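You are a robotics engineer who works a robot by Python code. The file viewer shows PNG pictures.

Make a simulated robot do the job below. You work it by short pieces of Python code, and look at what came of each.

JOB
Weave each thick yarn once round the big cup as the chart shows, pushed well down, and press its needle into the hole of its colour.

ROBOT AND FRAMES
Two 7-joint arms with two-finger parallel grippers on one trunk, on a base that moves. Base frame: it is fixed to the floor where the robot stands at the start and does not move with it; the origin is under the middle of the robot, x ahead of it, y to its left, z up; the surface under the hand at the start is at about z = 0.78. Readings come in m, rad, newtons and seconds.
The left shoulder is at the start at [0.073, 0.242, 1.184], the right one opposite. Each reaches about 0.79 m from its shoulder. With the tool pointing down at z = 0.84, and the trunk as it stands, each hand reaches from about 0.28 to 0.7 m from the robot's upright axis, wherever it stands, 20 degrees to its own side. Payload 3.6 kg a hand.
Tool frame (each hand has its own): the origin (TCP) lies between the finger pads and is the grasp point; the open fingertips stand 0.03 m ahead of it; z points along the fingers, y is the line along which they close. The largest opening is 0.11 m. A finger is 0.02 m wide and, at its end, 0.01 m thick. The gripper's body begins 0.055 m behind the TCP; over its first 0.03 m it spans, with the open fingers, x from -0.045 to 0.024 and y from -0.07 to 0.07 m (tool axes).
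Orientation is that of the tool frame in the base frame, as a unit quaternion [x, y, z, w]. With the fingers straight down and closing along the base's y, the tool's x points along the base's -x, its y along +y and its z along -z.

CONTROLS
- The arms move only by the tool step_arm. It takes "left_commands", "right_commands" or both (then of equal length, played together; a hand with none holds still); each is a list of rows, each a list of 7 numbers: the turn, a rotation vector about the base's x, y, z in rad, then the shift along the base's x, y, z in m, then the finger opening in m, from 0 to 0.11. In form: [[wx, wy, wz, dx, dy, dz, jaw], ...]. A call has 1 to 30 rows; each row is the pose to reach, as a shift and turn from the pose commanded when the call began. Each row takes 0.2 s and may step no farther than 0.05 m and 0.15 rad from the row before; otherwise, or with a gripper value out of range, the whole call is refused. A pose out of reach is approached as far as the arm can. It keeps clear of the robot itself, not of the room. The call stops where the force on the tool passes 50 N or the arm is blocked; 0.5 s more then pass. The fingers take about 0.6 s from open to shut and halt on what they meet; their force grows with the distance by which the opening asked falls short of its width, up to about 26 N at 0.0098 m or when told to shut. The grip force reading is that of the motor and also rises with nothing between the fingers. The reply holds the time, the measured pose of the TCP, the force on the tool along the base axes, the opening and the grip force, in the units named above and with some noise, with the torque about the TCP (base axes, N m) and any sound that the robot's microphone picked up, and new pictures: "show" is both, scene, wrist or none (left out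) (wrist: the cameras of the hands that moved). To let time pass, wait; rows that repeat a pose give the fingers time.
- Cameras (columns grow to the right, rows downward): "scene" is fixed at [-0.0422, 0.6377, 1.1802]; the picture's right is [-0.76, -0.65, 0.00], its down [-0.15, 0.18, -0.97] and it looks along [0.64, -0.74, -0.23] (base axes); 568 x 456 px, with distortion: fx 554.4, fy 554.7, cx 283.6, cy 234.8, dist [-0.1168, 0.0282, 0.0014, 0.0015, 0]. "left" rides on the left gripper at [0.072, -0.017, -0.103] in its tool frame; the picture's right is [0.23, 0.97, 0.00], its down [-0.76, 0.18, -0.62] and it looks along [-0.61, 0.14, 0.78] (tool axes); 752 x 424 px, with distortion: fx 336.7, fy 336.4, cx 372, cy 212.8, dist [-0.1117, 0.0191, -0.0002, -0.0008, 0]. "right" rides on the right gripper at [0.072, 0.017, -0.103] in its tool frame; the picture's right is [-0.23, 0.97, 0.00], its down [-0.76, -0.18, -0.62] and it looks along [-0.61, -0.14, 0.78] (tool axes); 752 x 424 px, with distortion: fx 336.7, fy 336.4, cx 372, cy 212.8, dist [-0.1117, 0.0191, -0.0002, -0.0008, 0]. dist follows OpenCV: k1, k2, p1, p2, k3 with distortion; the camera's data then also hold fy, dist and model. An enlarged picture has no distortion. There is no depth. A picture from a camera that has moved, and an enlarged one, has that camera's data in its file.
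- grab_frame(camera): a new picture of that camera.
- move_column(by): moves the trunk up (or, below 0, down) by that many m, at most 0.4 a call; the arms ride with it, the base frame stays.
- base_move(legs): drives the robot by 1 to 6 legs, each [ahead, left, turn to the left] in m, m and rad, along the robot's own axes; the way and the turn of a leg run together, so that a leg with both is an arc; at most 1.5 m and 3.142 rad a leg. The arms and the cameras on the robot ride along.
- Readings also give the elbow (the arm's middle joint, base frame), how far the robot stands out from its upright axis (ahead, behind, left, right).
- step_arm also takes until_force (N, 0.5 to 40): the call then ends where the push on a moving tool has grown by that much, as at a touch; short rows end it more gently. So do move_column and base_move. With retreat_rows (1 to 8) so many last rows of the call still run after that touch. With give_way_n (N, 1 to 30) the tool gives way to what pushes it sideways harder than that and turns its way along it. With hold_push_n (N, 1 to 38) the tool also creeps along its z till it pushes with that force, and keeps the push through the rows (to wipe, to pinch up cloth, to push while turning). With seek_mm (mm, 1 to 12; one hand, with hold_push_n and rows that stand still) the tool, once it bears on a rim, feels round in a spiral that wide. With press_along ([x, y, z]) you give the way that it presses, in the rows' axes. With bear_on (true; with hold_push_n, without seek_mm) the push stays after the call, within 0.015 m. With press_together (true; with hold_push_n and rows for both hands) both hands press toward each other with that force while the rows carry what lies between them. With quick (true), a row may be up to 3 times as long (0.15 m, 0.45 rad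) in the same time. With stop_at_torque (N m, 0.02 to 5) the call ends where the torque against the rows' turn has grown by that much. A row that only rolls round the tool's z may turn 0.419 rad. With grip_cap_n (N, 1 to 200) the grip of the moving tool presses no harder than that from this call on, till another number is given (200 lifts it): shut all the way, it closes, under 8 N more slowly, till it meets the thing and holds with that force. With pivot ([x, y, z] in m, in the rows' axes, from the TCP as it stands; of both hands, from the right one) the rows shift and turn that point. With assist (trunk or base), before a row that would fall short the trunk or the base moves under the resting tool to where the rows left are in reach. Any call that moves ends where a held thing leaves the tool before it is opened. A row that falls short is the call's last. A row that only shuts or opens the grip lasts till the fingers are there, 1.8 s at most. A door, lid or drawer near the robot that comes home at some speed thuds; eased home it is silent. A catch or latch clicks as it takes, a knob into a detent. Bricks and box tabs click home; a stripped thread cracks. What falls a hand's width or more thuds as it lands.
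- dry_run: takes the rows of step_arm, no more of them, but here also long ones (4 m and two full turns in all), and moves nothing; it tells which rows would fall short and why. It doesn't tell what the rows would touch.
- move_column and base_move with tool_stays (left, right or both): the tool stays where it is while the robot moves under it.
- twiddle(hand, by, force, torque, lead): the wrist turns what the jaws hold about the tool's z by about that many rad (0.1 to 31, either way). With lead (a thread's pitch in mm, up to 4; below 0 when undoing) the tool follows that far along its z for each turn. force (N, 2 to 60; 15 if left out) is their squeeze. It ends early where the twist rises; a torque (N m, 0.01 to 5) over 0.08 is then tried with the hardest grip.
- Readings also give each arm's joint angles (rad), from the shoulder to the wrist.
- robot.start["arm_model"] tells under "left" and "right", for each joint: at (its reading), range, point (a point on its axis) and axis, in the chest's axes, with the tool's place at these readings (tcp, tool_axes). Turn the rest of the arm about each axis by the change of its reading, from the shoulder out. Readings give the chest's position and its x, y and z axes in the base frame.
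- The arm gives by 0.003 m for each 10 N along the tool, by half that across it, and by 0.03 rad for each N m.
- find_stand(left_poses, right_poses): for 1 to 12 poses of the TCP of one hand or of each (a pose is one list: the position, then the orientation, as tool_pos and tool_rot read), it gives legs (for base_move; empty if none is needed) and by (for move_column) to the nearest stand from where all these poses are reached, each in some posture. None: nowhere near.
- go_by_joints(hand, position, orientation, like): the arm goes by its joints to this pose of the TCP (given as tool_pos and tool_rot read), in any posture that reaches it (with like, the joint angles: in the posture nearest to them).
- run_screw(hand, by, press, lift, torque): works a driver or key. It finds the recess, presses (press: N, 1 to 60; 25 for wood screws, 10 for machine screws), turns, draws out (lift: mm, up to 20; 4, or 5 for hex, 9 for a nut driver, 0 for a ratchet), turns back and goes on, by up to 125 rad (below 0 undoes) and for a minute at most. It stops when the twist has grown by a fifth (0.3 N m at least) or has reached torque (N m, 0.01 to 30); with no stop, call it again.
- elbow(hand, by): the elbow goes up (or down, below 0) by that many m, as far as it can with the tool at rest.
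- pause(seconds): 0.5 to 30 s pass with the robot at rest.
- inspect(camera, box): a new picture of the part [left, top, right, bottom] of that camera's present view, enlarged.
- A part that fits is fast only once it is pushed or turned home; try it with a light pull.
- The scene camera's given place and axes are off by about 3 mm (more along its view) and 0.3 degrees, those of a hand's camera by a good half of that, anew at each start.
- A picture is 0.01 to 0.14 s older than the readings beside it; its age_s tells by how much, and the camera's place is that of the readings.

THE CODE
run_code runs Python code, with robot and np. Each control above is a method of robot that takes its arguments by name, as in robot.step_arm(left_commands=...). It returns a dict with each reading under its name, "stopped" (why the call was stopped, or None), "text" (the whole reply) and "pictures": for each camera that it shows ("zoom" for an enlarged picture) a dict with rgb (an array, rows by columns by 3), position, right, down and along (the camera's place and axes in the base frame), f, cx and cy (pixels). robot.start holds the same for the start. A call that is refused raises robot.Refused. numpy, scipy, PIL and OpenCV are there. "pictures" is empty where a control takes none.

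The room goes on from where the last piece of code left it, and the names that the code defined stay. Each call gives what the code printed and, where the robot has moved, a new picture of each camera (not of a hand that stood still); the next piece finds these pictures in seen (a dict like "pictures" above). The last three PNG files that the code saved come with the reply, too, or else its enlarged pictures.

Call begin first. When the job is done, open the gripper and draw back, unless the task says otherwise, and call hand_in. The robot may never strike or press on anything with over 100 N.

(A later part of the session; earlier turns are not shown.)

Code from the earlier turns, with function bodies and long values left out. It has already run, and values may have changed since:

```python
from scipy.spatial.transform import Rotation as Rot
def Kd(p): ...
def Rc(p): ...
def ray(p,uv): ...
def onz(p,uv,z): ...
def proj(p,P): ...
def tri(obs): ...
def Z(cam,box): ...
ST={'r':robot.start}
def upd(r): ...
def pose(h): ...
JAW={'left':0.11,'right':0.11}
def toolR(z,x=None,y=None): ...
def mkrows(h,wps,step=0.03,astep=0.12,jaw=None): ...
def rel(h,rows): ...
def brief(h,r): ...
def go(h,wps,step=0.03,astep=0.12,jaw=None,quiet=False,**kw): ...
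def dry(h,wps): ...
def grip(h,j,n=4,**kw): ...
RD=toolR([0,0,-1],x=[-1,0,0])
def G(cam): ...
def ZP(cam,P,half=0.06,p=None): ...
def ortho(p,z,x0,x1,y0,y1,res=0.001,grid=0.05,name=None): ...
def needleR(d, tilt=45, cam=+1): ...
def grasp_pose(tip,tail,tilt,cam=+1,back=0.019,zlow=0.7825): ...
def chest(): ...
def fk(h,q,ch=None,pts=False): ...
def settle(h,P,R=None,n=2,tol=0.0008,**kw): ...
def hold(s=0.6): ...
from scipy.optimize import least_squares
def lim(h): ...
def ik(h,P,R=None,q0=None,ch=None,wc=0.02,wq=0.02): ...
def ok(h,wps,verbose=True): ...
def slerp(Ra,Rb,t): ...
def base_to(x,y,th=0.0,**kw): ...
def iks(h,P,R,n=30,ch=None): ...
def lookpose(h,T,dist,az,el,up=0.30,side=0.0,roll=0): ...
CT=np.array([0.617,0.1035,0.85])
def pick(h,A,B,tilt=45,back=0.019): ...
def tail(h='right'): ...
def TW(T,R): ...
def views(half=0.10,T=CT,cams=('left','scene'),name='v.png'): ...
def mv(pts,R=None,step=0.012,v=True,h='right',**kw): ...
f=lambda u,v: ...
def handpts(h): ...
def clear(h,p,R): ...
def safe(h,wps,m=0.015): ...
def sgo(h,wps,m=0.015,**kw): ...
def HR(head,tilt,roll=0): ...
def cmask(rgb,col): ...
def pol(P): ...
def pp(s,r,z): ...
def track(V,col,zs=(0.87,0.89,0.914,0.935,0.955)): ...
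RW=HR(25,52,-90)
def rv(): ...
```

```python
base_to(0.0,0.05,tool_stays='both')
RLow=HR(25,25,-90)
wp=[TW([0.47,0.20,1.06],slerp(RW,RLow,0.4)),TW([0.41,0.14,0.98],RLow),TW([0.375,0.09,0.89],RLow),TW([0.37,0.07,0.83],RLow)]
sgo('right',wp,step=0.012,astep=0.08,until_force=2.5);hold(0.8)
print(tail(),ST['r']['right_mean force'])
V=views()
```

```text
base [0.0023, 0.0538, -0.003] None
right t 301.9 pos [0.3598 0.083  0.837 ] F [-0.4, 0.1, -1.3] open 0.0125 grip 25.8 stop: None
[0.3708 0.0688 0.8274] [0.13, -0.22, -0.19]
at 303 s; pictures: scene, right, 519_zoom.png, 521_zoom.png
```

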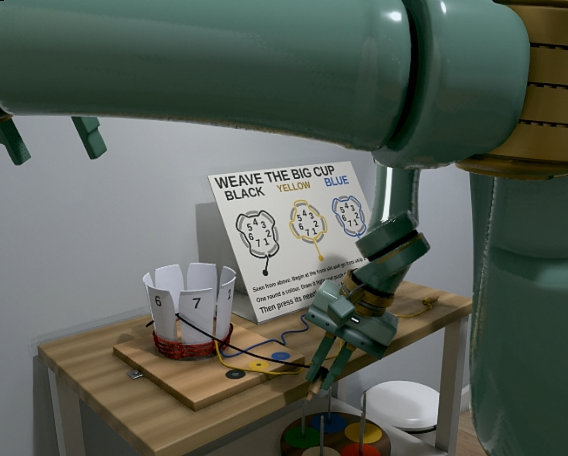

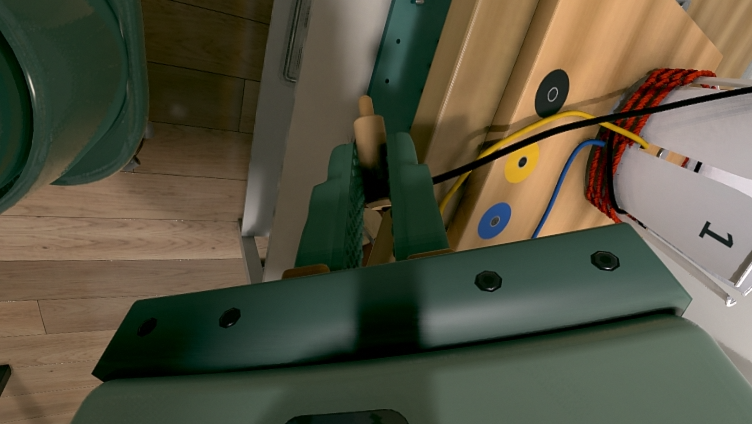

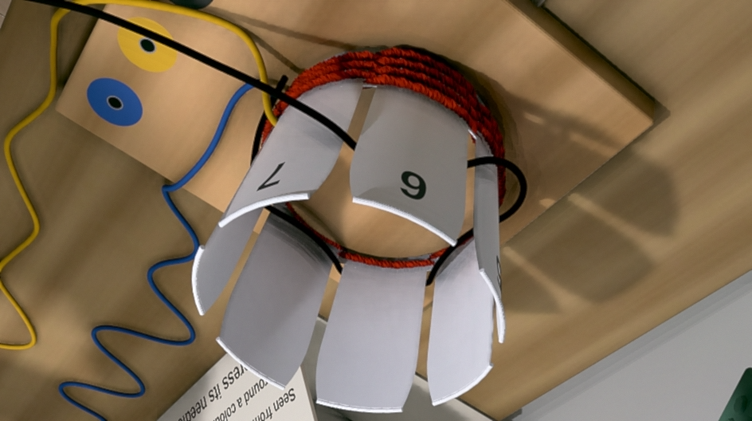

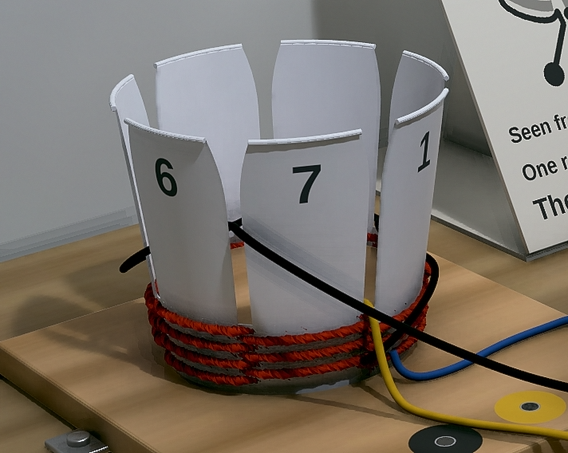

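```python
V=mv([[0.325,0.05,0.815]],R=RLow,step=0.002,until_force=2.5)
print(ST['r']['right_mean force'])
```

```text
tail [0.3256 0.051  0.8161] F [0.7, 0.3, -0.4]
[1.71, 0.81, 0.32]
at 309 s; pictures: scene, right, 527_zoom.png, 529_zoom.png
```

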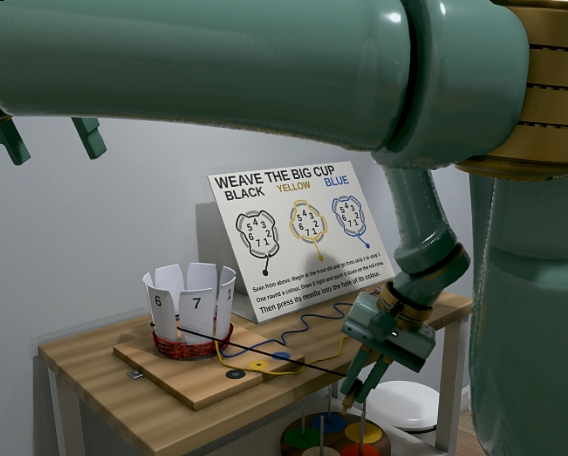

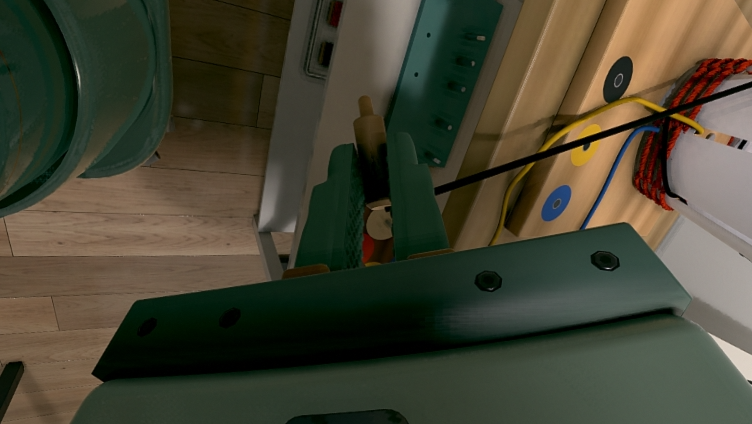

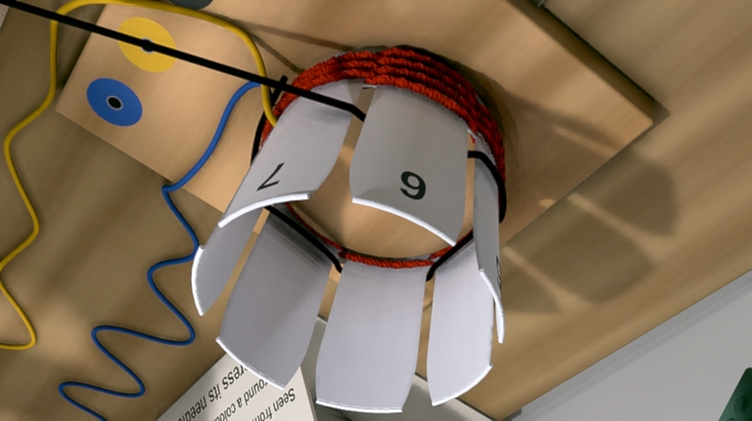

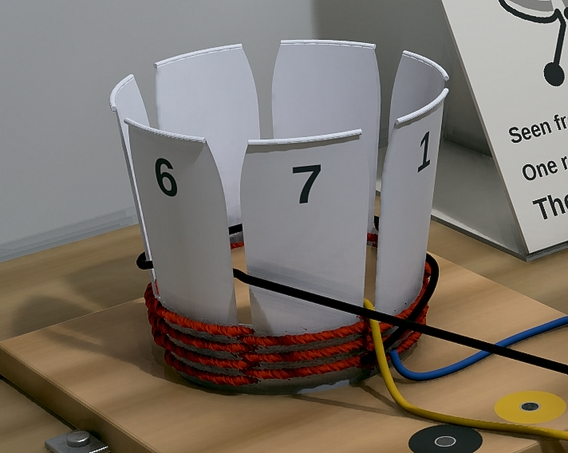

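```python
Va=V['left']
PL4,RL4=lookpose('left',[0.617,0.1035,0.87],0.30,130,84,up=0.33);print(PL4,RL4.as_matrix())
sgo('left',[(PL4+[0,0.08,0.04],RL4),(PL4,RL4)]);hold(0.6)
Vb=views(half=0.09,T=np.array([0.617,0.1035,0.88]),cams=('left',))['left']
print(ST['r']['left_joint angles'])
```

```text
[0.6321 0.0987 1.05  ] [[-0.6237  0.7508 -0.2173]
 [ 0.7433  0.6557  0.132 ]
 [ 0.2416 -0.0792 -0.9671]]
left hand would fall short: row 2, 3 (row 2: the arm is stretched; short by 0.024 m and 0.087 rad; no clear posture reaches the last pose from here; it does with the base 0.1 m ahead and 0.0 to the left; it does with the tool turned by [-0.052, -0.524, -0.07] rad about the base axes; with assist the robot looks for a place from which the rows are in reach)
Traceback (most recent call last):
  File "code62", line 4, in <module>
    sgo('left',[(PL4+[0,0.08,0.04],RL4),(PL4,RL4)]);hold(0.6)
    ~~~^^^^^^^^^^^^^^^^^^^^^^^^^^^^^^^^^^^^^^^^^^^^
  File "code36", line 23, in sgo
    if not ok(h,wps): raise RuntimeError('not in reach')
                      ^^^^^^^^^^^^^^^^^^^^^^^^^^^^^^^^^^
RuntimeError: not in reach
at 309 s; pictures: scene
```

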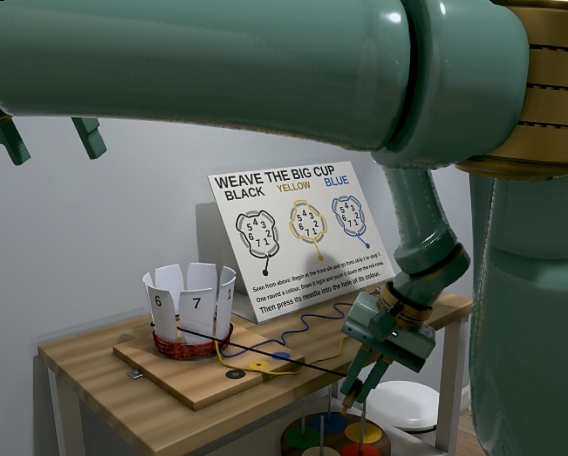

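```python
V=mv([[0.335,0.05,0.83],[0.38,-0.005,0.84],[0.435,-0.065,0.84]],R=RLow,step=0.01,until_force=3,v=False)
base_to(0.11,0.03,tool_stays='both')
print(tail(),ST['r']['stands out'])
sgo('left',[(PL4+[0,0.08,0.04],RL4),(PL4,RL4)]);hold(0.6)
Vb=views(half=0.09,T=np.array([0.617,0.1035,0.88]),cams=('left',))['left']
print(ST['r']['left_joint angles'])
```

```text
tail [ 0.4337 -0.0642  0.8404] F [0.2, 0.2, -1.1]
base [0.0379, 0.0472, -0.001] None
[ 0.4332 -0.0631  0.8403] [0.576, 0.318, 0.564, 0.434]
left t 322.0 pos [0.6326 0.1091 1.0535] F [0.8, -0.6, -0.2] open 0.11 grip 0.1 stop: None
  SHORT 0.0109 0.003 t: 322.0
left_tool_pos: [0.6326, 0.1091, 1.0535]
left_tool_rot: [0.415, 0.901, 0.016, -0.128]
left_ft_force: [0.8, -0.6, -0.2]
left_moment: [0.05, -0.02, 0.01]
left_opening: 0.11
left_gripper_force: 0.1
left_joint angles: [1.798, -0.223, -1.623, 0.246, 2.569, -2.426, 0.532]
left_elbow: [0.4038, 0.18
[1.798, -0.222, -1.623, 0.248, 2.569, -2.426, 0.534]
at 323 s; pictures: scene, right, left, 541_zoom.png
```

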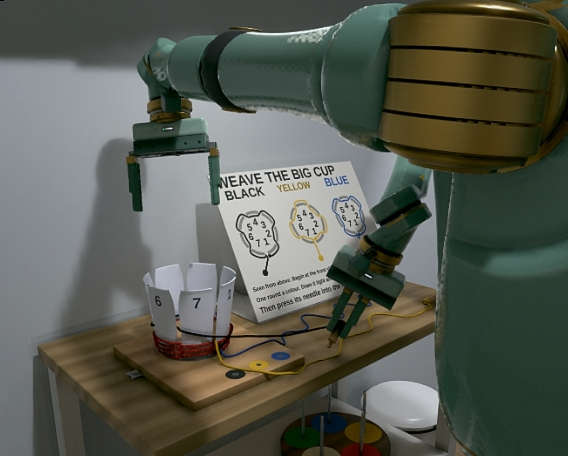

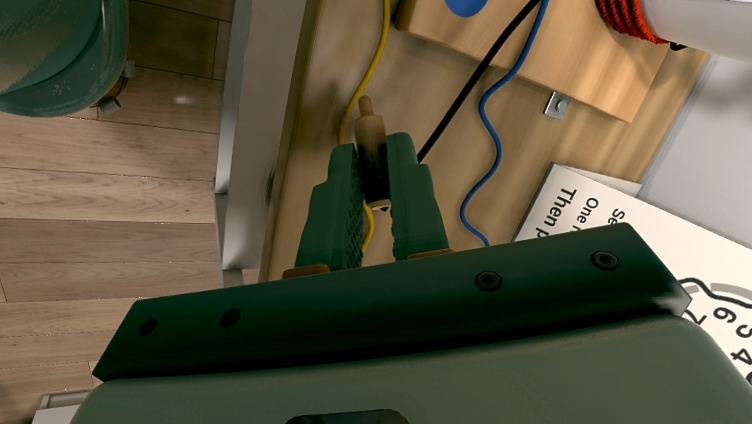

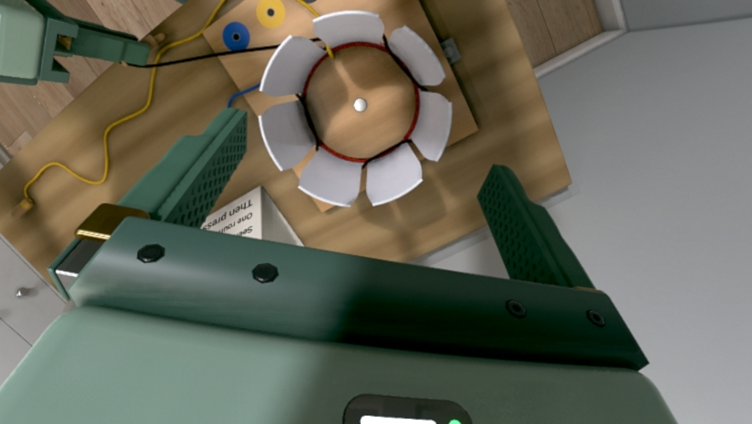

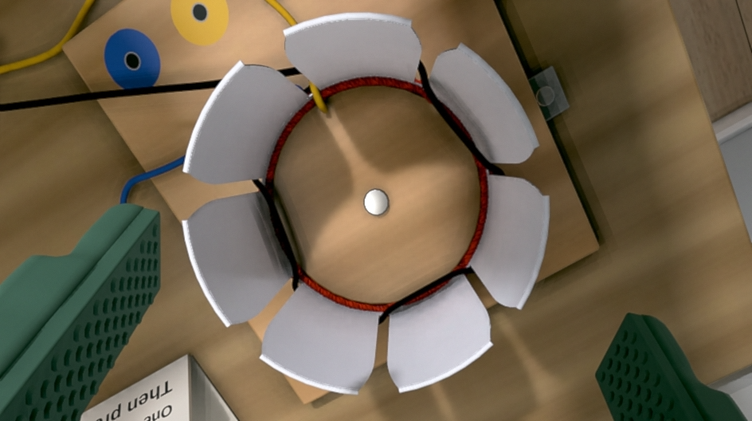

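```python
obs=[(Vb,7,+1,(284,31)),(Vb,7,-1,(411,21)),(Vb,6,+1,(462,43)),(Vb,6,-1,(539,146)),(Vb,5,+1,(549,196)),(Vb,5,-1,(521,308)),(Vb,4,+1,(492,343)),(Vb,4,-1,(399,391)),(Vb,3,+1,(358,393)),(Vb,3,-1,(261,356)),(Vb,2,+1,(227,326)),(Vb,2,-1,(183,221)),(Vb,1,+1,(183,171)),(Vb,1,-1,(240,61)),
(Va,7,+1,(220,226)),(Va,7,-1,(307,196)),(Va,6,+1,(352,201)),(Va,6,-1,(454,245)),(Va,4,+1,(491,368)),(Va,4,-1,(434,405)),(Va,3,+1,(402,411)),(Va,3,-1,(317,403)),(Va,2,+1,(284,388)),(Va,2,-1,(219,341))]
def res(x):
    cx,cy,R_,z,th,hw=x;e=[]
    for p,k,sg,uv in obs:
        a=np.radians(th+(k-0.5)*360/7+sg*hw);e+=list(proj(p,[cx+R_*np.cos(a),cy+R_*np.sin(a),z])[0]-uv)
    return np.array(e)
s=least_squares(res,[0.617,0.1035,0.074,0.914,173.8,18]);print(s.x,np.abs(s.fun).max(),s.fun.std())
print('screw',onz(Vb,(376,201),0.80))
CC=s.x[:2].copy();TH0=s.x[4];ZT=s.x[3];RT=s.x[2]
# slit bottoms seen from outside in left view Va and scene
def on_radial(p,uv,sidx):
    o,v=ray(p,uv);a=np.radians(TH0+sidx*360/7);n=np.array([-np.sin(a),np.cos(a),0]);t=((np.r_[CC,0]-o)@n)/(v@n);P=o+t*v;return np.linalg.norm(P[:2]-CC),P[2]
print('s6 bottom',tri([(Va,(369,87)),(V['scene'],(245,324))]), 's5 bottom',on_radial(Va,(473,133),5), 's0 (scene)',on_radial(V['scene'],(368,298),0))
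for uv in [(380,78),(270,175),(360,310),(488,200)]:
    P=onz(Vb,uv,0.831);print(pol(P))
def strad(s,z,flip=0,lean=8.5,dr=0.0):
    # fingertip centre on the wall at height z; jaws close radially
    a=np.radians(TH0+s*360/7);rh=np.array([np.cos(a),np.sin(a),0]);t=np.radians(lean)
    zt=-rh*np.sin(t)-np.array([0,0,np.cos(t)]);R=toolR(zt,y=rh*(1 if flip==0 else -1))
    tip=np.r_[CC,z]+rh*(rwall(z)+dr);return tip-0.03*zt,R
def rwall(z): return 0.0605+(z-0.832)*0.15
ps=[]
for k in range(1,8):
    best=min((0,1),key=lambda f: (strad(k-0.5,0.84,f)[1]*RD.inv()).magnitude())
    P,R=strad(k-0.5,0.837,best);ps.append(list(P)+list(R.as_quat()));print(k,best,R.apply([1,0,0]))
print(robot.find_stand(left_poses=ps)['text'])
```

```text
[  0.6138   0.1028   0.0727   0.9166 173.558   18.1941] 4.544908691398092 1.6984239841482185
screw [0.614  0.0998 0.8   ]
Traceback (most recent call last):
  File "code64", line 15, in <module>
    print('s6 bottom',tri([(Va,(369,87)),(V['scene'],(245,324))]), 's5 bottom',on_radial(Va,(473,133),5), 's0 (scene)',on_radial(V['scene'],(368,298),0))
                                          ~^^^^^^^^^
TypeError: 'NoneType' object is not subscriptable
at 323 s; pictures: none, as the robot has not moved
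```

```python
Vs=views(cams=('scene',))['scene']
print('s6 bottom',tri([(Va,(369,87)),(Vs,(245,324))]), 's5 bottom',on_radial(Va,(473,133),5), 's0 (scene)',on_radial(Vs,(368,298),0))
for uv in [(380,78),(270,175),(360,310),(488,200)]:
    P=onz(Vb,uv,0.831);print(pol(P))
def rwall(z): return 0.0605+(z-0.832)*0.145
def strad(s,z,flip=0,lean=8.3,dr=0.0):
    a=np.radians(TH0+s*360/7);rh=np.array([np.cos(a),np.sin(a),0]);t=np.radians(lean)
    zt=-rh*np.sin(t)-np.array([0,0,np.cos(t)]);R=toolR(zt,y=rh*(1 if flip==0 else -1))
    tip=np.r_[CC,z]+rh*(rwall(z)+dr);return tip-0.03*zt,R
ps=[]
for k in range(1,8):
    best=min((0,1),key=lambda f: (strad(k-0.5,0.84,f)[1]*RD.inv()).magnitude())
    P,R=strad(k-0.5,0.837,best);ps.append(list(P)+list(R.as_quat()));print(k,best,R.apply([1,0,0]))
print(robot.find_stand(left_poses=ps)['text'])
print(robot.find_stand(left_poses=ps,right_poses=[list(pose('right')[0])+list(pose('right')[1].as_quat())])['text'])
print(ST['r']['text'])
```

```text
s6 bottom (array([0.5836, 0.1537, 0.8297]), [0.0012, 0.0012]) s5 bottom (np.float64(0.06238027222982805), np.float64(0.8328375123412419)) s0 (scene) (np.float64(0.056444959256096126), np.float64(0.8332564965205036))
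(np.float64(0.05845694562214237), np.float64(6.383149696810526))
(np.float64(0.05695424631359097), np.float64(0.8992859374723413))
(np.float64(0.05819542530415926), np.float64(2.7253445694077683))
(np.float64(0.05789808035117707), np.float64(4.710702794406446))
1 1 [-0.3301  0.944  -0.    ]
2 1 [-0.9438  0.3305  0.    ]
3 1 [-0.8468 -0.5318  0.    ]
4 1 [-0.1122 -0.9937  0.    ]
5 0 [-0.7069  0.7073  0.    ]
6 0 [-0.9937 -0.1117  0.    ]
7 0 [-0.5322 -0.8466  0.    ]
legs: [[0.075, -0.075, 0.0]]
by: -0.2
legs: [[0.0, 0.0, -0.262]]
by: -0.2
t: 322.6
left_tool_pos: [0.6326, 0.109, 1.0536]
left_tool_rot: [0.414, 0.901, 0.015, -0.127]
left_ft_force: [0.3, 0.1, 0.1]
left_mean force: [0.18, 0.37, 0.15]
left_moment: [0.03, -0.05, 0.0]
left_opening: 0.11
left_gripper_force: 0.0
left_joint angles: [1.798, -0.222, -1.623, 0.248, 2.569, -2.426, 0.534]
left_elbow: [0.4038, 0.1897, 1.2163]
right_tool_pos: [0.4225, -0.049, 0.8499]
right_tool_rot: [0.525, 0.823, 0.182, 0.116]
right_ft_force: [0.1, 0.3, -0.4]
right_mean force: [0.35, 0.37, -0.06]
right_moment: [0.0, -0.02, -0.03]
right_opening: 0.0125
right_gripper_force: 26.2
right_joint angles: [1.754, 0.464, -2.286, 2.227, -2.852, 1.192, -0.18]
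right_elbow: [0.3968, -0.3159, 1.1889]
trunk travel left (down, up): [-0.31, 0.453]
robot x, y, heading: [0.0378, 0.0472, -0.001]
stands out: [0.69, 0.318, 0.306, 0.435]
chest position: [0.0868, 0.0448, 1.1948]
chest axes: [[0.9901, -0.0007, -0.1402], [0.0007, 1.0, 0.0001], [0.1402, -0.0002, 0.9901]]
stops so far: 1, the hardest at 56 N
at 323 s; pictures: scene, 544_zoom.png
```

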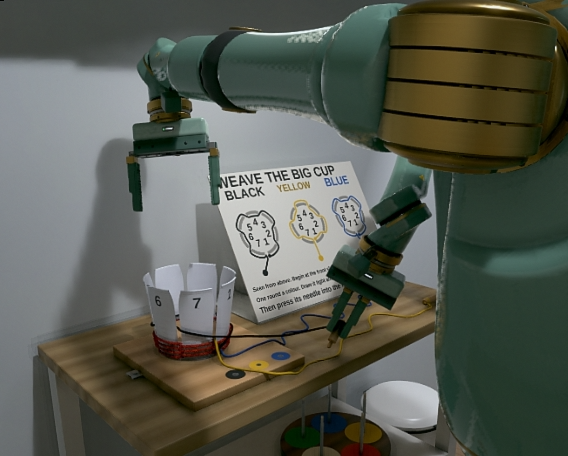

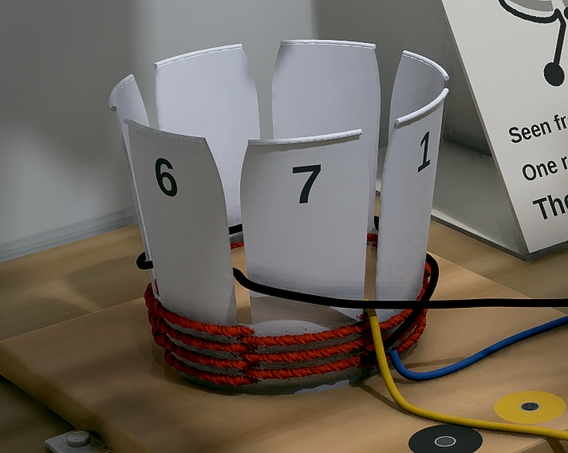

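```python
sgo('left',[([0.56,0.20,1.08],RD)])
RI=HR(55,45,180)
wp=[TW([0.44,-0.055,0.86],RLow),TW([0.44,-0.055,0.862],HR(45,40,-135)),TW([0.44,-0.055,0.862],RI)]
sgo('right',wp,step=0.01,astep=0.08);hold(0.5)
print(ST['r']['right_joint angles'],ST['r']['right_elbow'],tail())
```

```text
left t 324.8 pos [0.5597 0.1998 1.0804] F [-1.2, -0.3, 0.3] open 0.11 grip 0.1 stop: None
right hand would fall short: row 2, 3, 4, 5, 6, 7 (row 2: joint 5 at its end (1 is at the shoulder); short by 0.004 m and 0.209 rad; another posture of the arm reaches the last pose; with assist the robot looks for a place from which the rows are in reach)
Traceback (most recent call last):
  File "code66", line 5, in <module>
    sgo('right',wp,step=0.01,astep=0.08);hold(0.5)
    ~~~^^^^^^^^^^^^^^^^^^^^^^^^^^^^^^^^^
  File "code36", line 23, in sgo
    if not ok(h,wps): raise RuntimeError('not in reach')
                      ^^^^^^^^^^^^^^^^^^^^^^^^^^^^^^^^^^
RuntimeError: not in reach
at 325 s; pictures: scene, left
```

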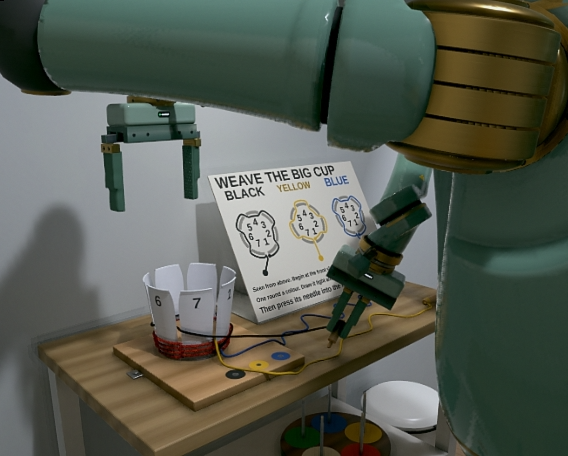

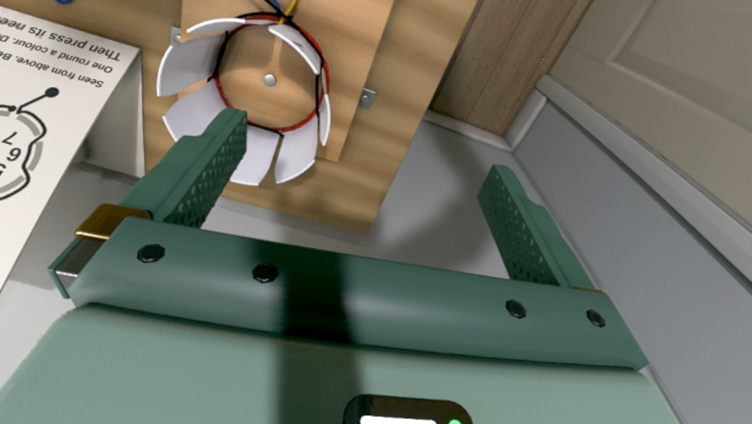

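```python
def chp(bx,by,th,dz):
    bow=0.14-0.88*dz;C=(Rot.from_rotvec([0,0,th])*Rot.from_rotvec([0,bow,0])).as_matrix()
    return np.array([bx,by,1.195+dz])+Rot.from_rotvec([0,0,th]).apply([0.049-0.32*dz,0,0]),C
for nm,ch in [('now',None),('low',chp(0.06,0.03,-0.2,-0.18))]:
  print(nm)
  for head,tilt in [(25,25),(0,0),(-60,25),(-90,45),(0,45),(60,45),(90,45),(120,30)]:
    R_=HR(head,tilt,0);z=R_.apply([0,0,1]);R_=toolR(z,x=RLow.apply([1,0,0]));P,_=TW([0.44,-0.055,0.86],R_)
    q,e,Rr=ik('right',P,R_,ch=ch,wc=0.05,wq=0.01);print(head,tilt,q.round(2),round(e,4),round((Rr*R_.inv()).magnitude(),3),fk('right',q,ch,True)[2][3].round(2))
```

```text
now
25 25 [ 1.6   0.56 -2.04  2.23 -2.84  1.36 -0.45] 0.0001 0.001 [ 0.38 -0.34  1.15]
0 0 [ 1.64  0.44 -1.95  1.94 -2.2   1.45 -0.87] 0.0 0.0 [ 0.4  -0.31  1.17]
-60 25 [ 1.77  0.1  -2.17  1.89 -2.35  1.69 -0.66] 0.0 0.0 [ 0.42 -0.21  1.2 ]
-90 45 [ 1.67 -0.13 -2.22  1.48 -2.24  2.11 -1.27] 0.0001 0.001 [ 0.41 -0.13  1.16]
0 45 [ 2.01 -0.17 -2.55  2.2  -2.84  1.49  0.42] 0.0117 0.104 [ 0.4  -0.13  1.26]
60 45 [ 0.8   0.92 -1.26  2.24 -2.68  0.9  -1.08] 0.0001 0.001 [ 0.24 -0.43  1.03]
90 45 [ 1.14  0.92 -1.51  2.01 -1.77  0.81 -1.51] 0.0 0.0 [ 0.29 -0.43  1.08]
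120 30 [ 1.36  0.7  -1.61  1.83 -1.8   1.29 -1.34] 0.0 0.0 [ 0.35 -0.38  1.11]
low
25 25 [ 2.22  0.3  -1.71  2.4  -2.25  1.5  -0.46] 0.0001 0.001 [ 0.41 -0.35  1.11]
0 0 [ 2.16  0.21 -1.65  2.06 -1.85  1.71 -0.9 ] 0.0 0.0 [ 0.42 -0.33  1.1 ]
-60 25 [ 2.32 -0.08 -1.79  2.02 -2.01  1.93 -0.82] 0.0 0.0 [ 0.42 -0.24  1.14]
-90 45 [ 2.32 -0.33 -1.94  1.69 -1.97  2.32 -1.39] 0.0001 0.001 [ 0.42 -0.16  1.12]
0 45 [ 2.45 -0.05 -1.9   2.48 -2.6   1.75  0.  ] 0.0002 0.001 [ 0.4  -0.24  1.17]
60 45 [ 1.84  0.67 -1.54  2.49 -2.32  1.11 -0.71] 0.0081 0.034 [ 0.36 -0.45  1.  ]
90 45 [ 1.72  0.71 -1.4   2.3  -1.72  1.09 -1.12] 0.0001 0.0 [ 0.35 -0.46  0.98]
120 30 [ 1.87  0.47 -1.47  2.03 -1.61  1.52 -1.11] 0.0 0.0 [ 0.4  -0.4   1.01]
at 325 s; pictures: none, as the robot has not moved
```

```python
RV=toolR([0,0,-1],x=[-1,0.25,0])
sgo('right',[TW([0.44,-0.058,0.85],RV)],step=0.01,astep=0.08);hold(0.5)
r=upd(robot.move_column(by=-0.15,tool_stays='both'));print(r['text'][-900:])
r=base_to(0.07,0.03,-0.15,tool_stays='both');print(r['text'])
```

```text
right t 327.6 pos [ 0.4215 -0.0521  0.86  ] F [0.5, -0.7, 0.2] open 0.0125 grip 26.3 stop: None
, -0.001]
left_ft_force: [-0.8, 0.6, 1.2]
left_moment: [0.0, -0.02, -0.01]
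left_opening: 0.11
left_gripper_force: 0.0
left_joint angles: [2.327, 0.569, -1.569, 1.583, 2.822, -2.295, 1.906]
left_elbow: [0.4025, 0.4285, 1.1881]
left hand out of reach, approached as far as the arm can: row 1
right_tool_pos: [0.4218, -0.052, 0.8601]
right_tool_rot: [0.124, 0.992, 0.001, -0.001]
right_ft_force: [0.1, 0.1, -0.3]
right_moment: [0.03, -0.03, 0.01]
right_opening: 0.0125
right_gripper_force: 26.1
right_joint angles: [2.344, 0.443, -2.11, 2.281, -1.747, 1.241, -1.566]
right_elbow: [0.418, -0.3105, 1.1859]
trunk travel left (down, up): [-0.179, 0.584]
robot x, y, heading: [0.0377, 0.0472, -0.001]
stands out: [0.579, 0.318, 0.449, 0.423]
chest position: [0.1357, 0.0436, 1.0671]
chest axes: [[0.9614, -0.0007, -0.2753], [0.0007, 1.0, 0.0], [0.2753, -0.0002, 0.9614]]
stops so far: 1, the hardest at 56 N
base [0.0691, 0.0241, -0.149] None
t: 333.0
left_tool_pos: [0.5594, 0.2008, 1.0809]
left_tool_rot: [0.0, 1.0, 0.001, 0.0]
left_ft_force: [0.3, -0.2, -0.3]
left_moment: [0.01, -0.01, -0.01]
left_opening: 0.11
left_gripper_force: 0.0
left_joint angles: [2.824, 0.829, -2.122, 1.881, 2.859, -1.97, 1.681]
left_elbow: [0.3918, 0.4354, 1.2417]
right_tool_pos: [0.422, -0.0525, 0.8599]
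right_tool_rot: [0.121, 0.993, -0.002, 0.001]
right_ft_force: [0.9, -0.4, 0.5]
right_moment: [0.01, -0.03, 0.05]
right_opening: 0.0125
right_gripper_force: 26.1
right_joint angles: [2.3, 0.197, -1.995, 2.192, -1.716, 1.255, -1.548]
right_elbow: [0.4268, -0.3083, 1.1852]
trunk travel left (down, up): [-0.179, 0.584]
robot x, y, heading: [0.0691, 0.0241, -0.149]
stands out: [0.514, 0.303, 0.531, 0.35]
chest position: [0.1661, 0.01, 1.066]
chest axes: [[0.9503, -0.1435, -0.2762], [0.1492, 0.9888, -0.0002], [0.2731, -0.041, 0.9611]]
stops so far: 1, the hardest at 56 N
at 333 s; pictures: scene, right
```

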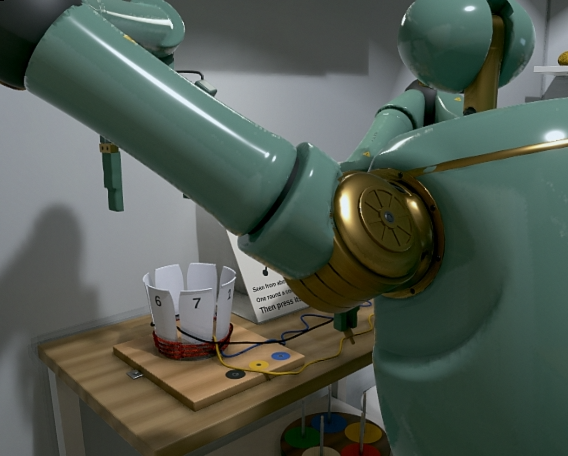

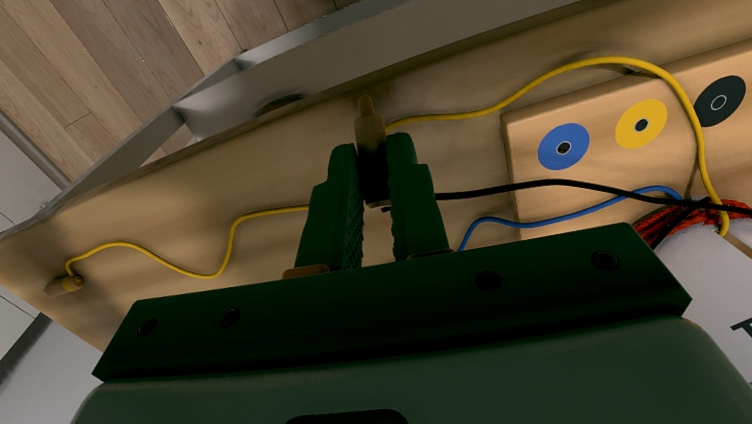

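```python
FL={1:1,2:1,3:1,4:0,5:0,6:0,7:1}
for k in range(1,8):
    P,R=strad(k-0.5,0.93,FL[k]);P2,_=strad(k-0.5,0.835,FL[k])
    print(k,ok('left',[(P+[0,0,0.03],R),(P,R),(P2,R)]),{a:round(float(b),3) for a,b in clear('left',P2,R).items()})
P,R=strad(5.5,0.925,0)
sgo('left',[(P+[0,0,0.05],R),(P,R)],jaw=0.02,step=0.02);hold(0.5);settle('left',P,R)
zl_=ZP('left',pp(5.5,0.072,0.915),0.04)
zs_=ZP('scene',pp(5.5,0.072,0.89),0.07)
```

```text
1 True {'cupboard': 0.327, 'wall': 0.224, 'chart': 0.114}
2 True {'cupboard': 0.323, 'wall': 0.198, 'chart': 0.058}
3 True {'cupboard': 0.323, 'wall': 0.11, 'chart': 0.024}
4 True {'cupboard': 0.323, 'wall': 0.087, 'chart': 0.092}
5 True {'cupboard': 0.323, 'wall': 0.11, 'chart': 0.128}
6 True {'cupboard': 0.323, 'wall': 0.198, 'chart': 0.152}
7 True {'cupboard': 0.327, 'wall': 0.233, 'chart': 0.122}
left t 335.3 pos [0.6059 0.1796 0.9549] F [0.2, -0.9, 0.4] open 0.0595 grip 0.0 stop: None
at 338 s; pictures: scene, left, 571_zoom.png, 573_zoom.png
```

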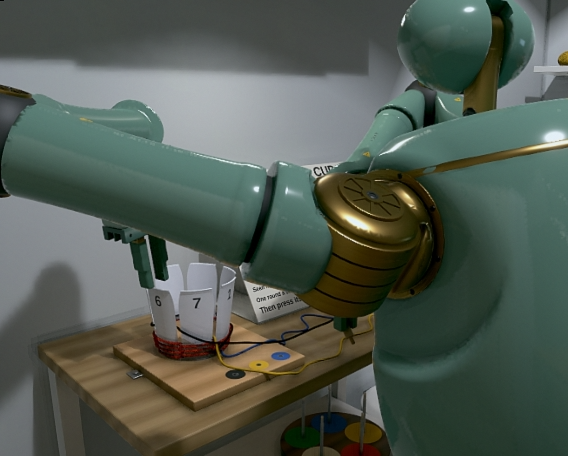

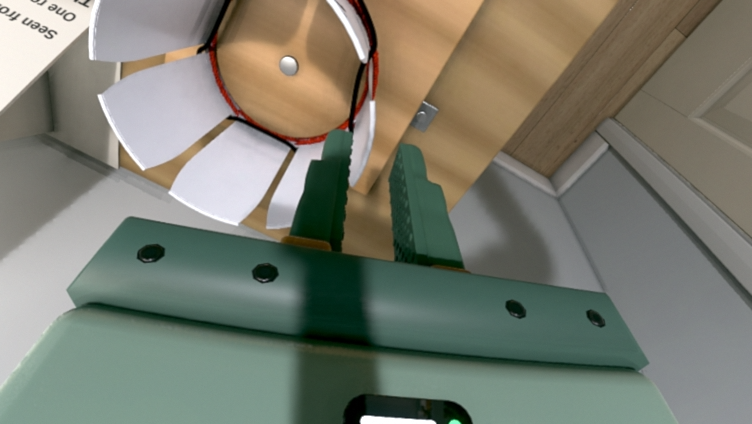

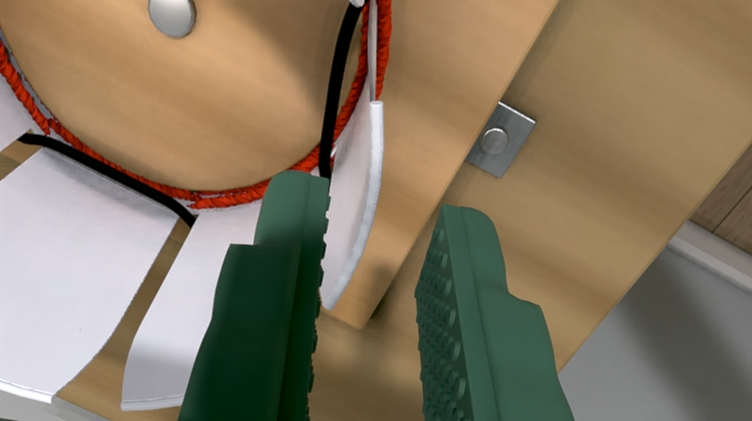

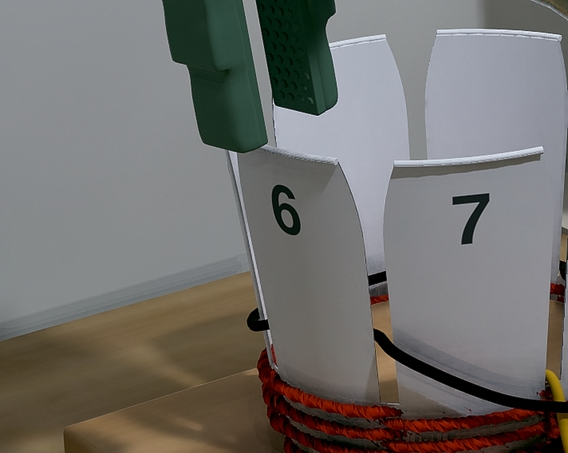

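```python
def tipz(h='left'):
    p,R=pose(h);t=p+R.apply([0,0,0.03]);return t
def push(s,flip,zend,gap=0.008,dr=0.0,F=3,hover=True,h='left',look=False):
    P,R=strad(s,0.927,flip,dr=dr)
    if hover:
        sgo(h,[(P+[0,0,0.012],R),(P,R)],jaw=0.018,step=0.02,quiet=True);hold(0.5);settle(h,P,R)
    P1,_=strad(s,0.895,flip,dr=dr)
    r=go(h,[(P1,R)],step=0.005,until_force=3,quiet=True)
    if r['stopped']: print('early',r['stopped'],tipz(h));return r
    JAW[h]=gap;upd(robot.step_arm(**{h+'_commands':[[0,0,0,0,0,0,gap]]*3}))
    settle(h,P1,R,n=1)
    P2,_=strad(s,zend,flip,dr=dr)
    r=go(h,[(P2,R)],step=0.003,until_force=F,quiet=True);r2=hold(0.6)
    t=tipz(h);rr,ss=pol(t);print('s',s,'tip z %.4f r-rwall %.4f s %.2f'%(t[2],rr-rwall(t[2]),ss),'F',r2[h+'_mean force'],'open',r2[h+'_opening'],'grip',r2[h+'_gripper_force'],'STOP' if r['stopped'] else '')
    return r
def lift(s,flip,dr=0.0,h='left',z=0.94):
    t=tipz(h);P,R=strad(s,t[2]+0.012,flip,dr=dr)
    go(h,[(P,R)],step=0.006,quiet=True)
    P,R=strad(s,z,flip,dr=dr);go(h,[(P,R)],step=0.012,jaw=0.018,quiet=True)
push(5.5,0,0.836,hover=False)
zl_=ZP('left',pp(5.5,0.062,0.84),0.04)
zs_=ZP('scene',pp(5.5,0.072,0.87),0.07)
```

```text
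s 5.5 tip z 0.8351 r-rwall -0.0010 s 5.48 F [-0.42, -0.1, -0.17] open 0.0093 grip 0.2
at 347 s; pictures: scene, left, 581_zoom.png, 583_zoom.png
```

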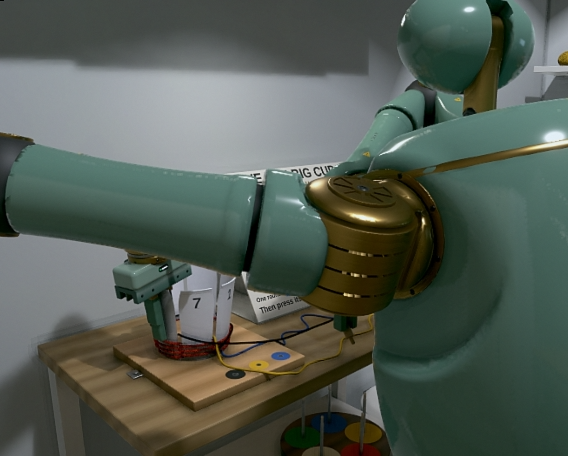

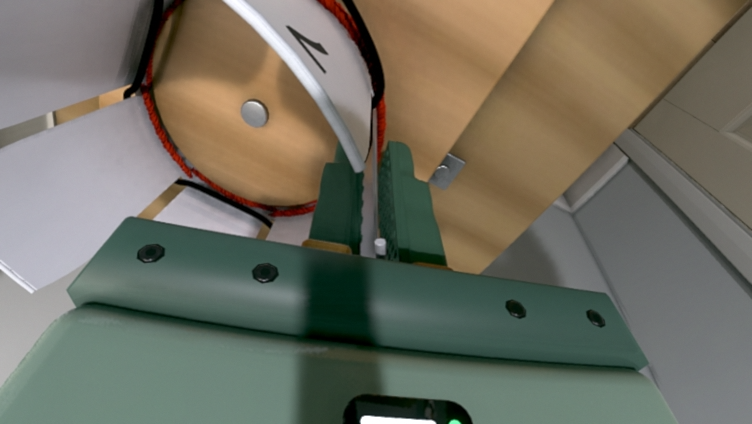

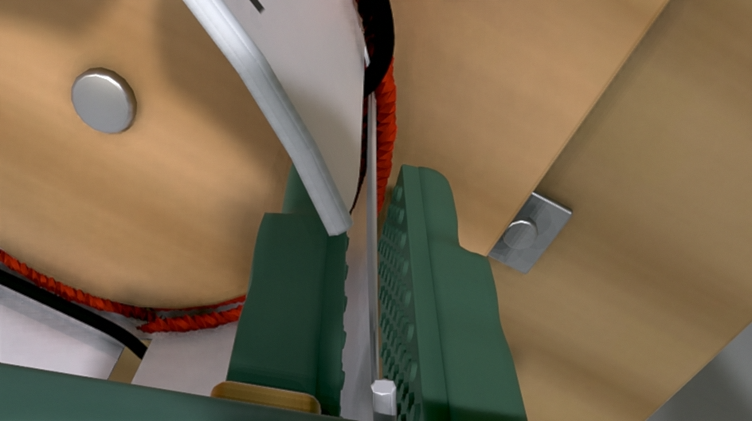

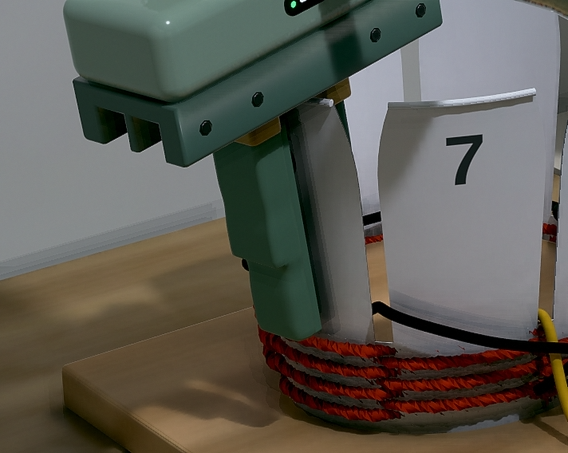

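```python
lift(5.5,0);hold(0.5)
zl_=ZP('left',pp(5.5,0.05,0.84),0.05)
zs_=ZP('scene',pp(5.5,0.072,0.87),0.07)
```

```text
at 351 s; pictures: scene, left, 589_zoom.png, 591_zoom.png
```

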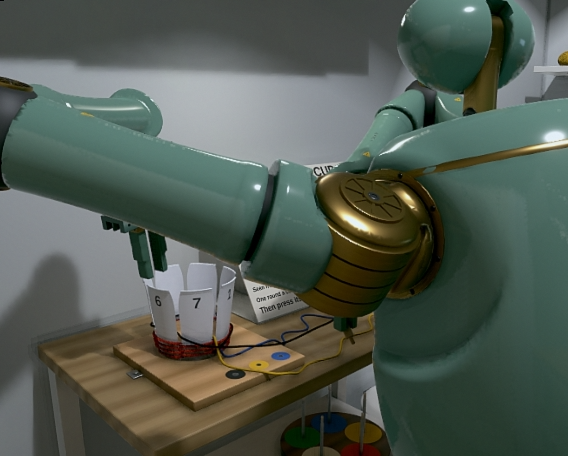

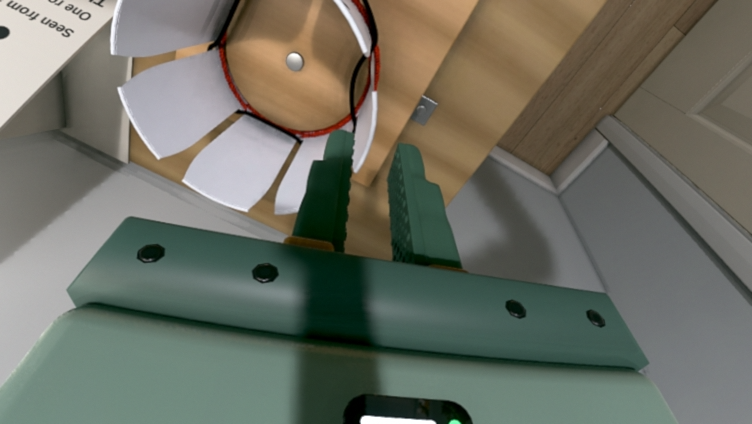

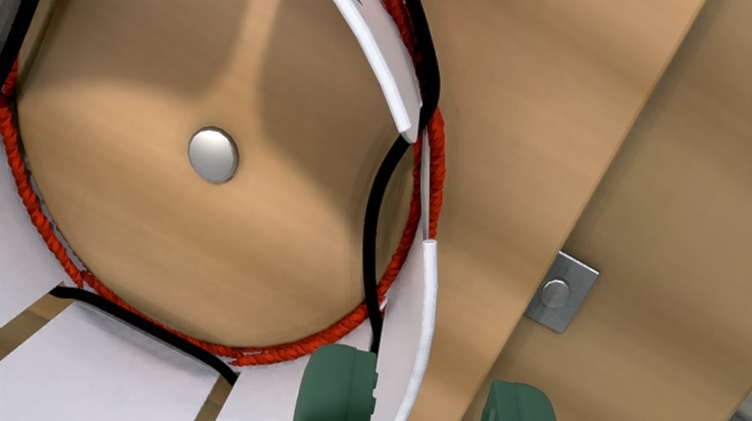

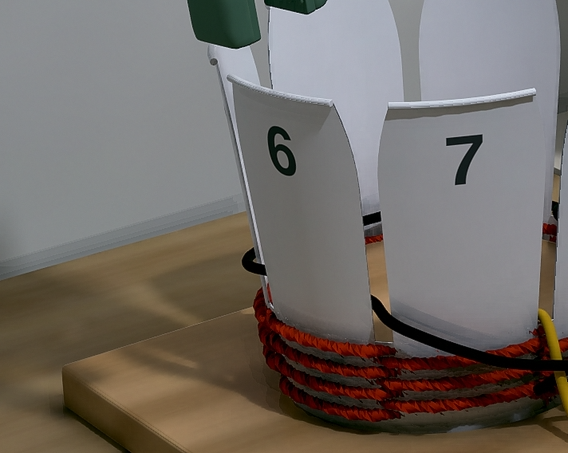

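```python
push(5.0,0,0.836,gap=0.0045)
zl_=ZP('left',pp(5,0.062,0.84),0.04)
lift(5.0,0);hold(0.5)
zl_=ZP('left',pp(5,0.05,0.84),0.05)
zs_=ZP('scene',pp(5.5,0.072,0.87),0.07)
```

```text
s 5.0 tip z 0.8946 r-rwall -0.0003 s 4.99 F [-0.78, -3.58, -1.28] open 0.0065 grip 2.3 STOP
at 362 s; pictures: scene, left, 604_zoom.png, 609_zoom.png, 611_zoom.png
```

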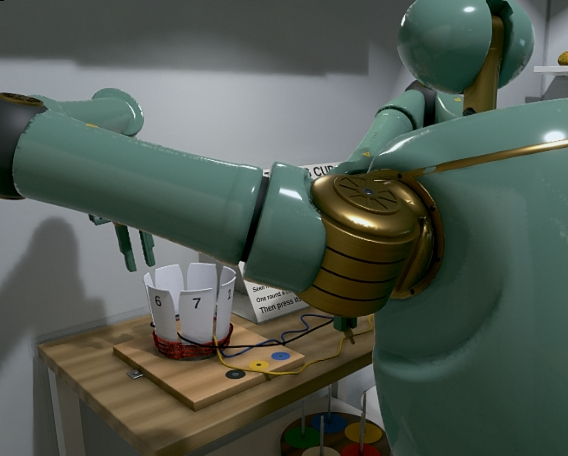

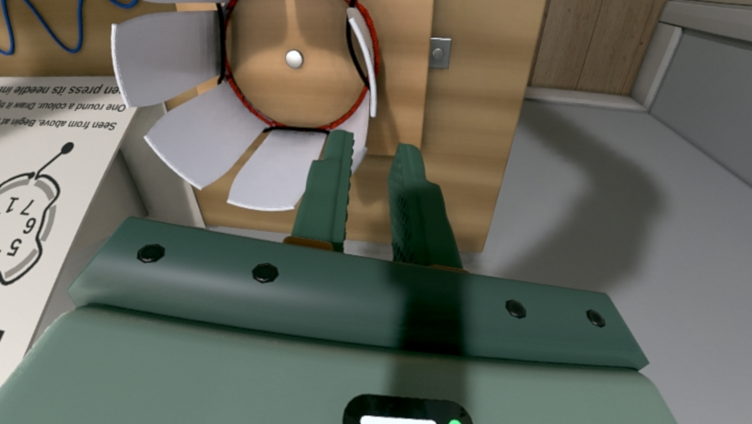

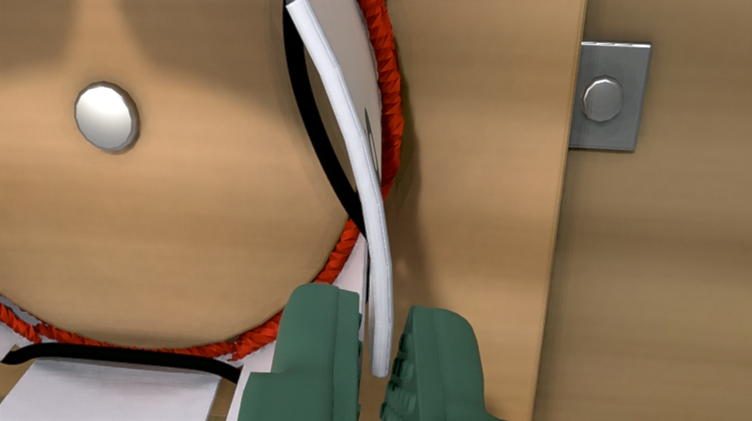

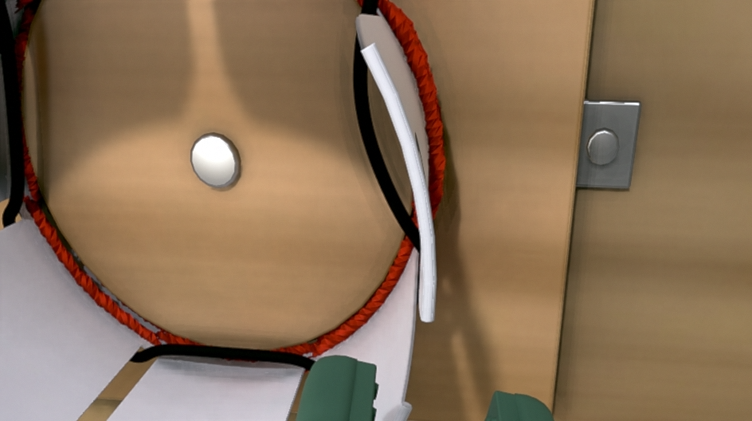

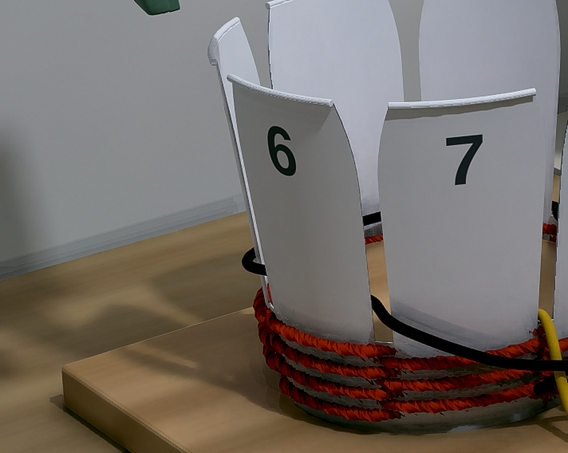

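```python
def probe(s,flip,z,h='left'):
    P,R=strad(s,0.927,flip)
    sgo(h,[(P+[0,0,0.012],R),(P,R)],jaw=0.018,step=0.02,quiet=True);hold(0.5);settle(h,P,R)
    P1,_=strad(s,z,flip);go(h,[(P1,R)],step=0.005,until_force=3,quiet=True);hold(0.5)
    a=np.radians(TH0+s*360/7);rh=np.array([np.cos(a),np.sin(a),0]);out=[]
    for sg in (1,-1):
        p,_=pose(h);r=go(h,[(P1+sg*0.012*rh,R)],step=0.0006,until_force=2,quiet=True);r=hold(0.6)
        t=tipz(h);rr,_=pol(t);f=np.array(r[h+'_mean force'])@rh
        face=rr-rwall(t[2])-sg*r[h+'_opening']/2;out.append(face);print('sg',sg,'face at %.4f'%face,'F %.1f'%f,'open',r[h+'_opening'])
        go(h,[(P1,R)],step=0.004,quiet=True);hold(0.5)
    return out
probe(5.0,0,0.865)
```

```text
sg 1 face at -0.0040 F -0.1 open 0.0185
sg -1 face at 0.0011 F 1.7 open 0.0188
at 380 s; pictures: scene, left
```

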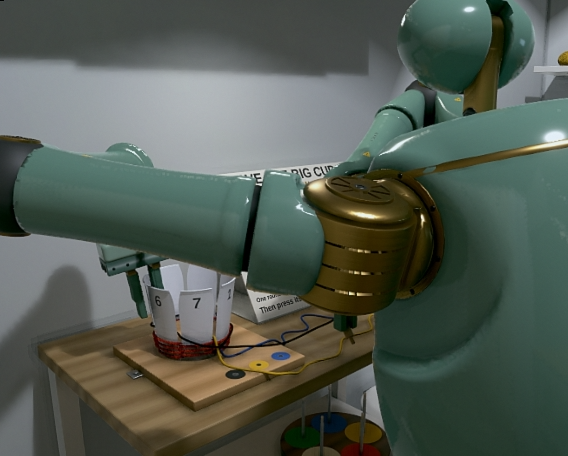

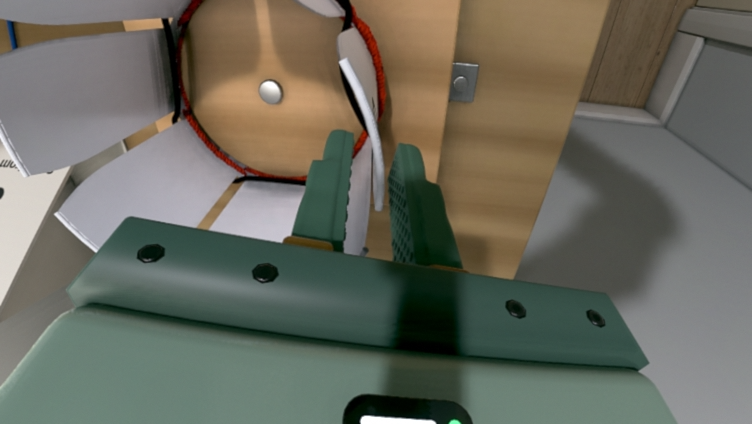

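```python
DR=-0.0012
def press(s,flip,zend,gap=0.0062,dr=DR,F=4,h='left',z0=0.87):
    P1,R=strad(s,z0,flip,dr=dr)
    r=go(h,[(P1,R)],step=0.005,until_force=3,quiet=True)
    if r['stopped']: print('early',r['stopped'],tipz(h));return r
    hold(0.5);settle(h,P1,R,n=2,tol=0.0005)
    JAW[h]=gap;upd(robot.step_arm(**{h+'_commands':[[0,0,0,0,0,0,gap]]*4}))
    P2,_=strad(s,zend,flip,dr=dr)
    r=go(h,[(P2,R)],step=0.003,until_force=F,quiet=True);r2=hold(0.6)
    a=np.radians(TH0+s*360/7);rh=np.array([np.cos(a),np.sin(a),0]);f=np.array(r2[h+'_mean force'])
    t=tipz(h);rr,ss=pol(t);print('s',s,'tip z %.4f dr %.4f'%(t[2],rr-rwall(t[2])),'Fr %.1f Fz %.1f'%(f@rh,f[2]),'open',r2[h+'_opening'],'grip',r2[h+'_gripper_force'],'STOP' if r['stopped'] else '')
    return r
press(5.0,0,0.8355,z0=0.865)
zl_=ZP('left',pp(5,0.062,0.84),0.04)
zs_=ZP('scene',pp(5.5,0.072,0.87),0.07)
```

```text
s 5.0 tip z 0.8405 dr -0.0008 Fr -0.3 Fz -0.1 open 0.0059 grip 0.0 STOP
at 387 s; pictures: scene, left, 637_zoom.png, 639_zoom.png
```

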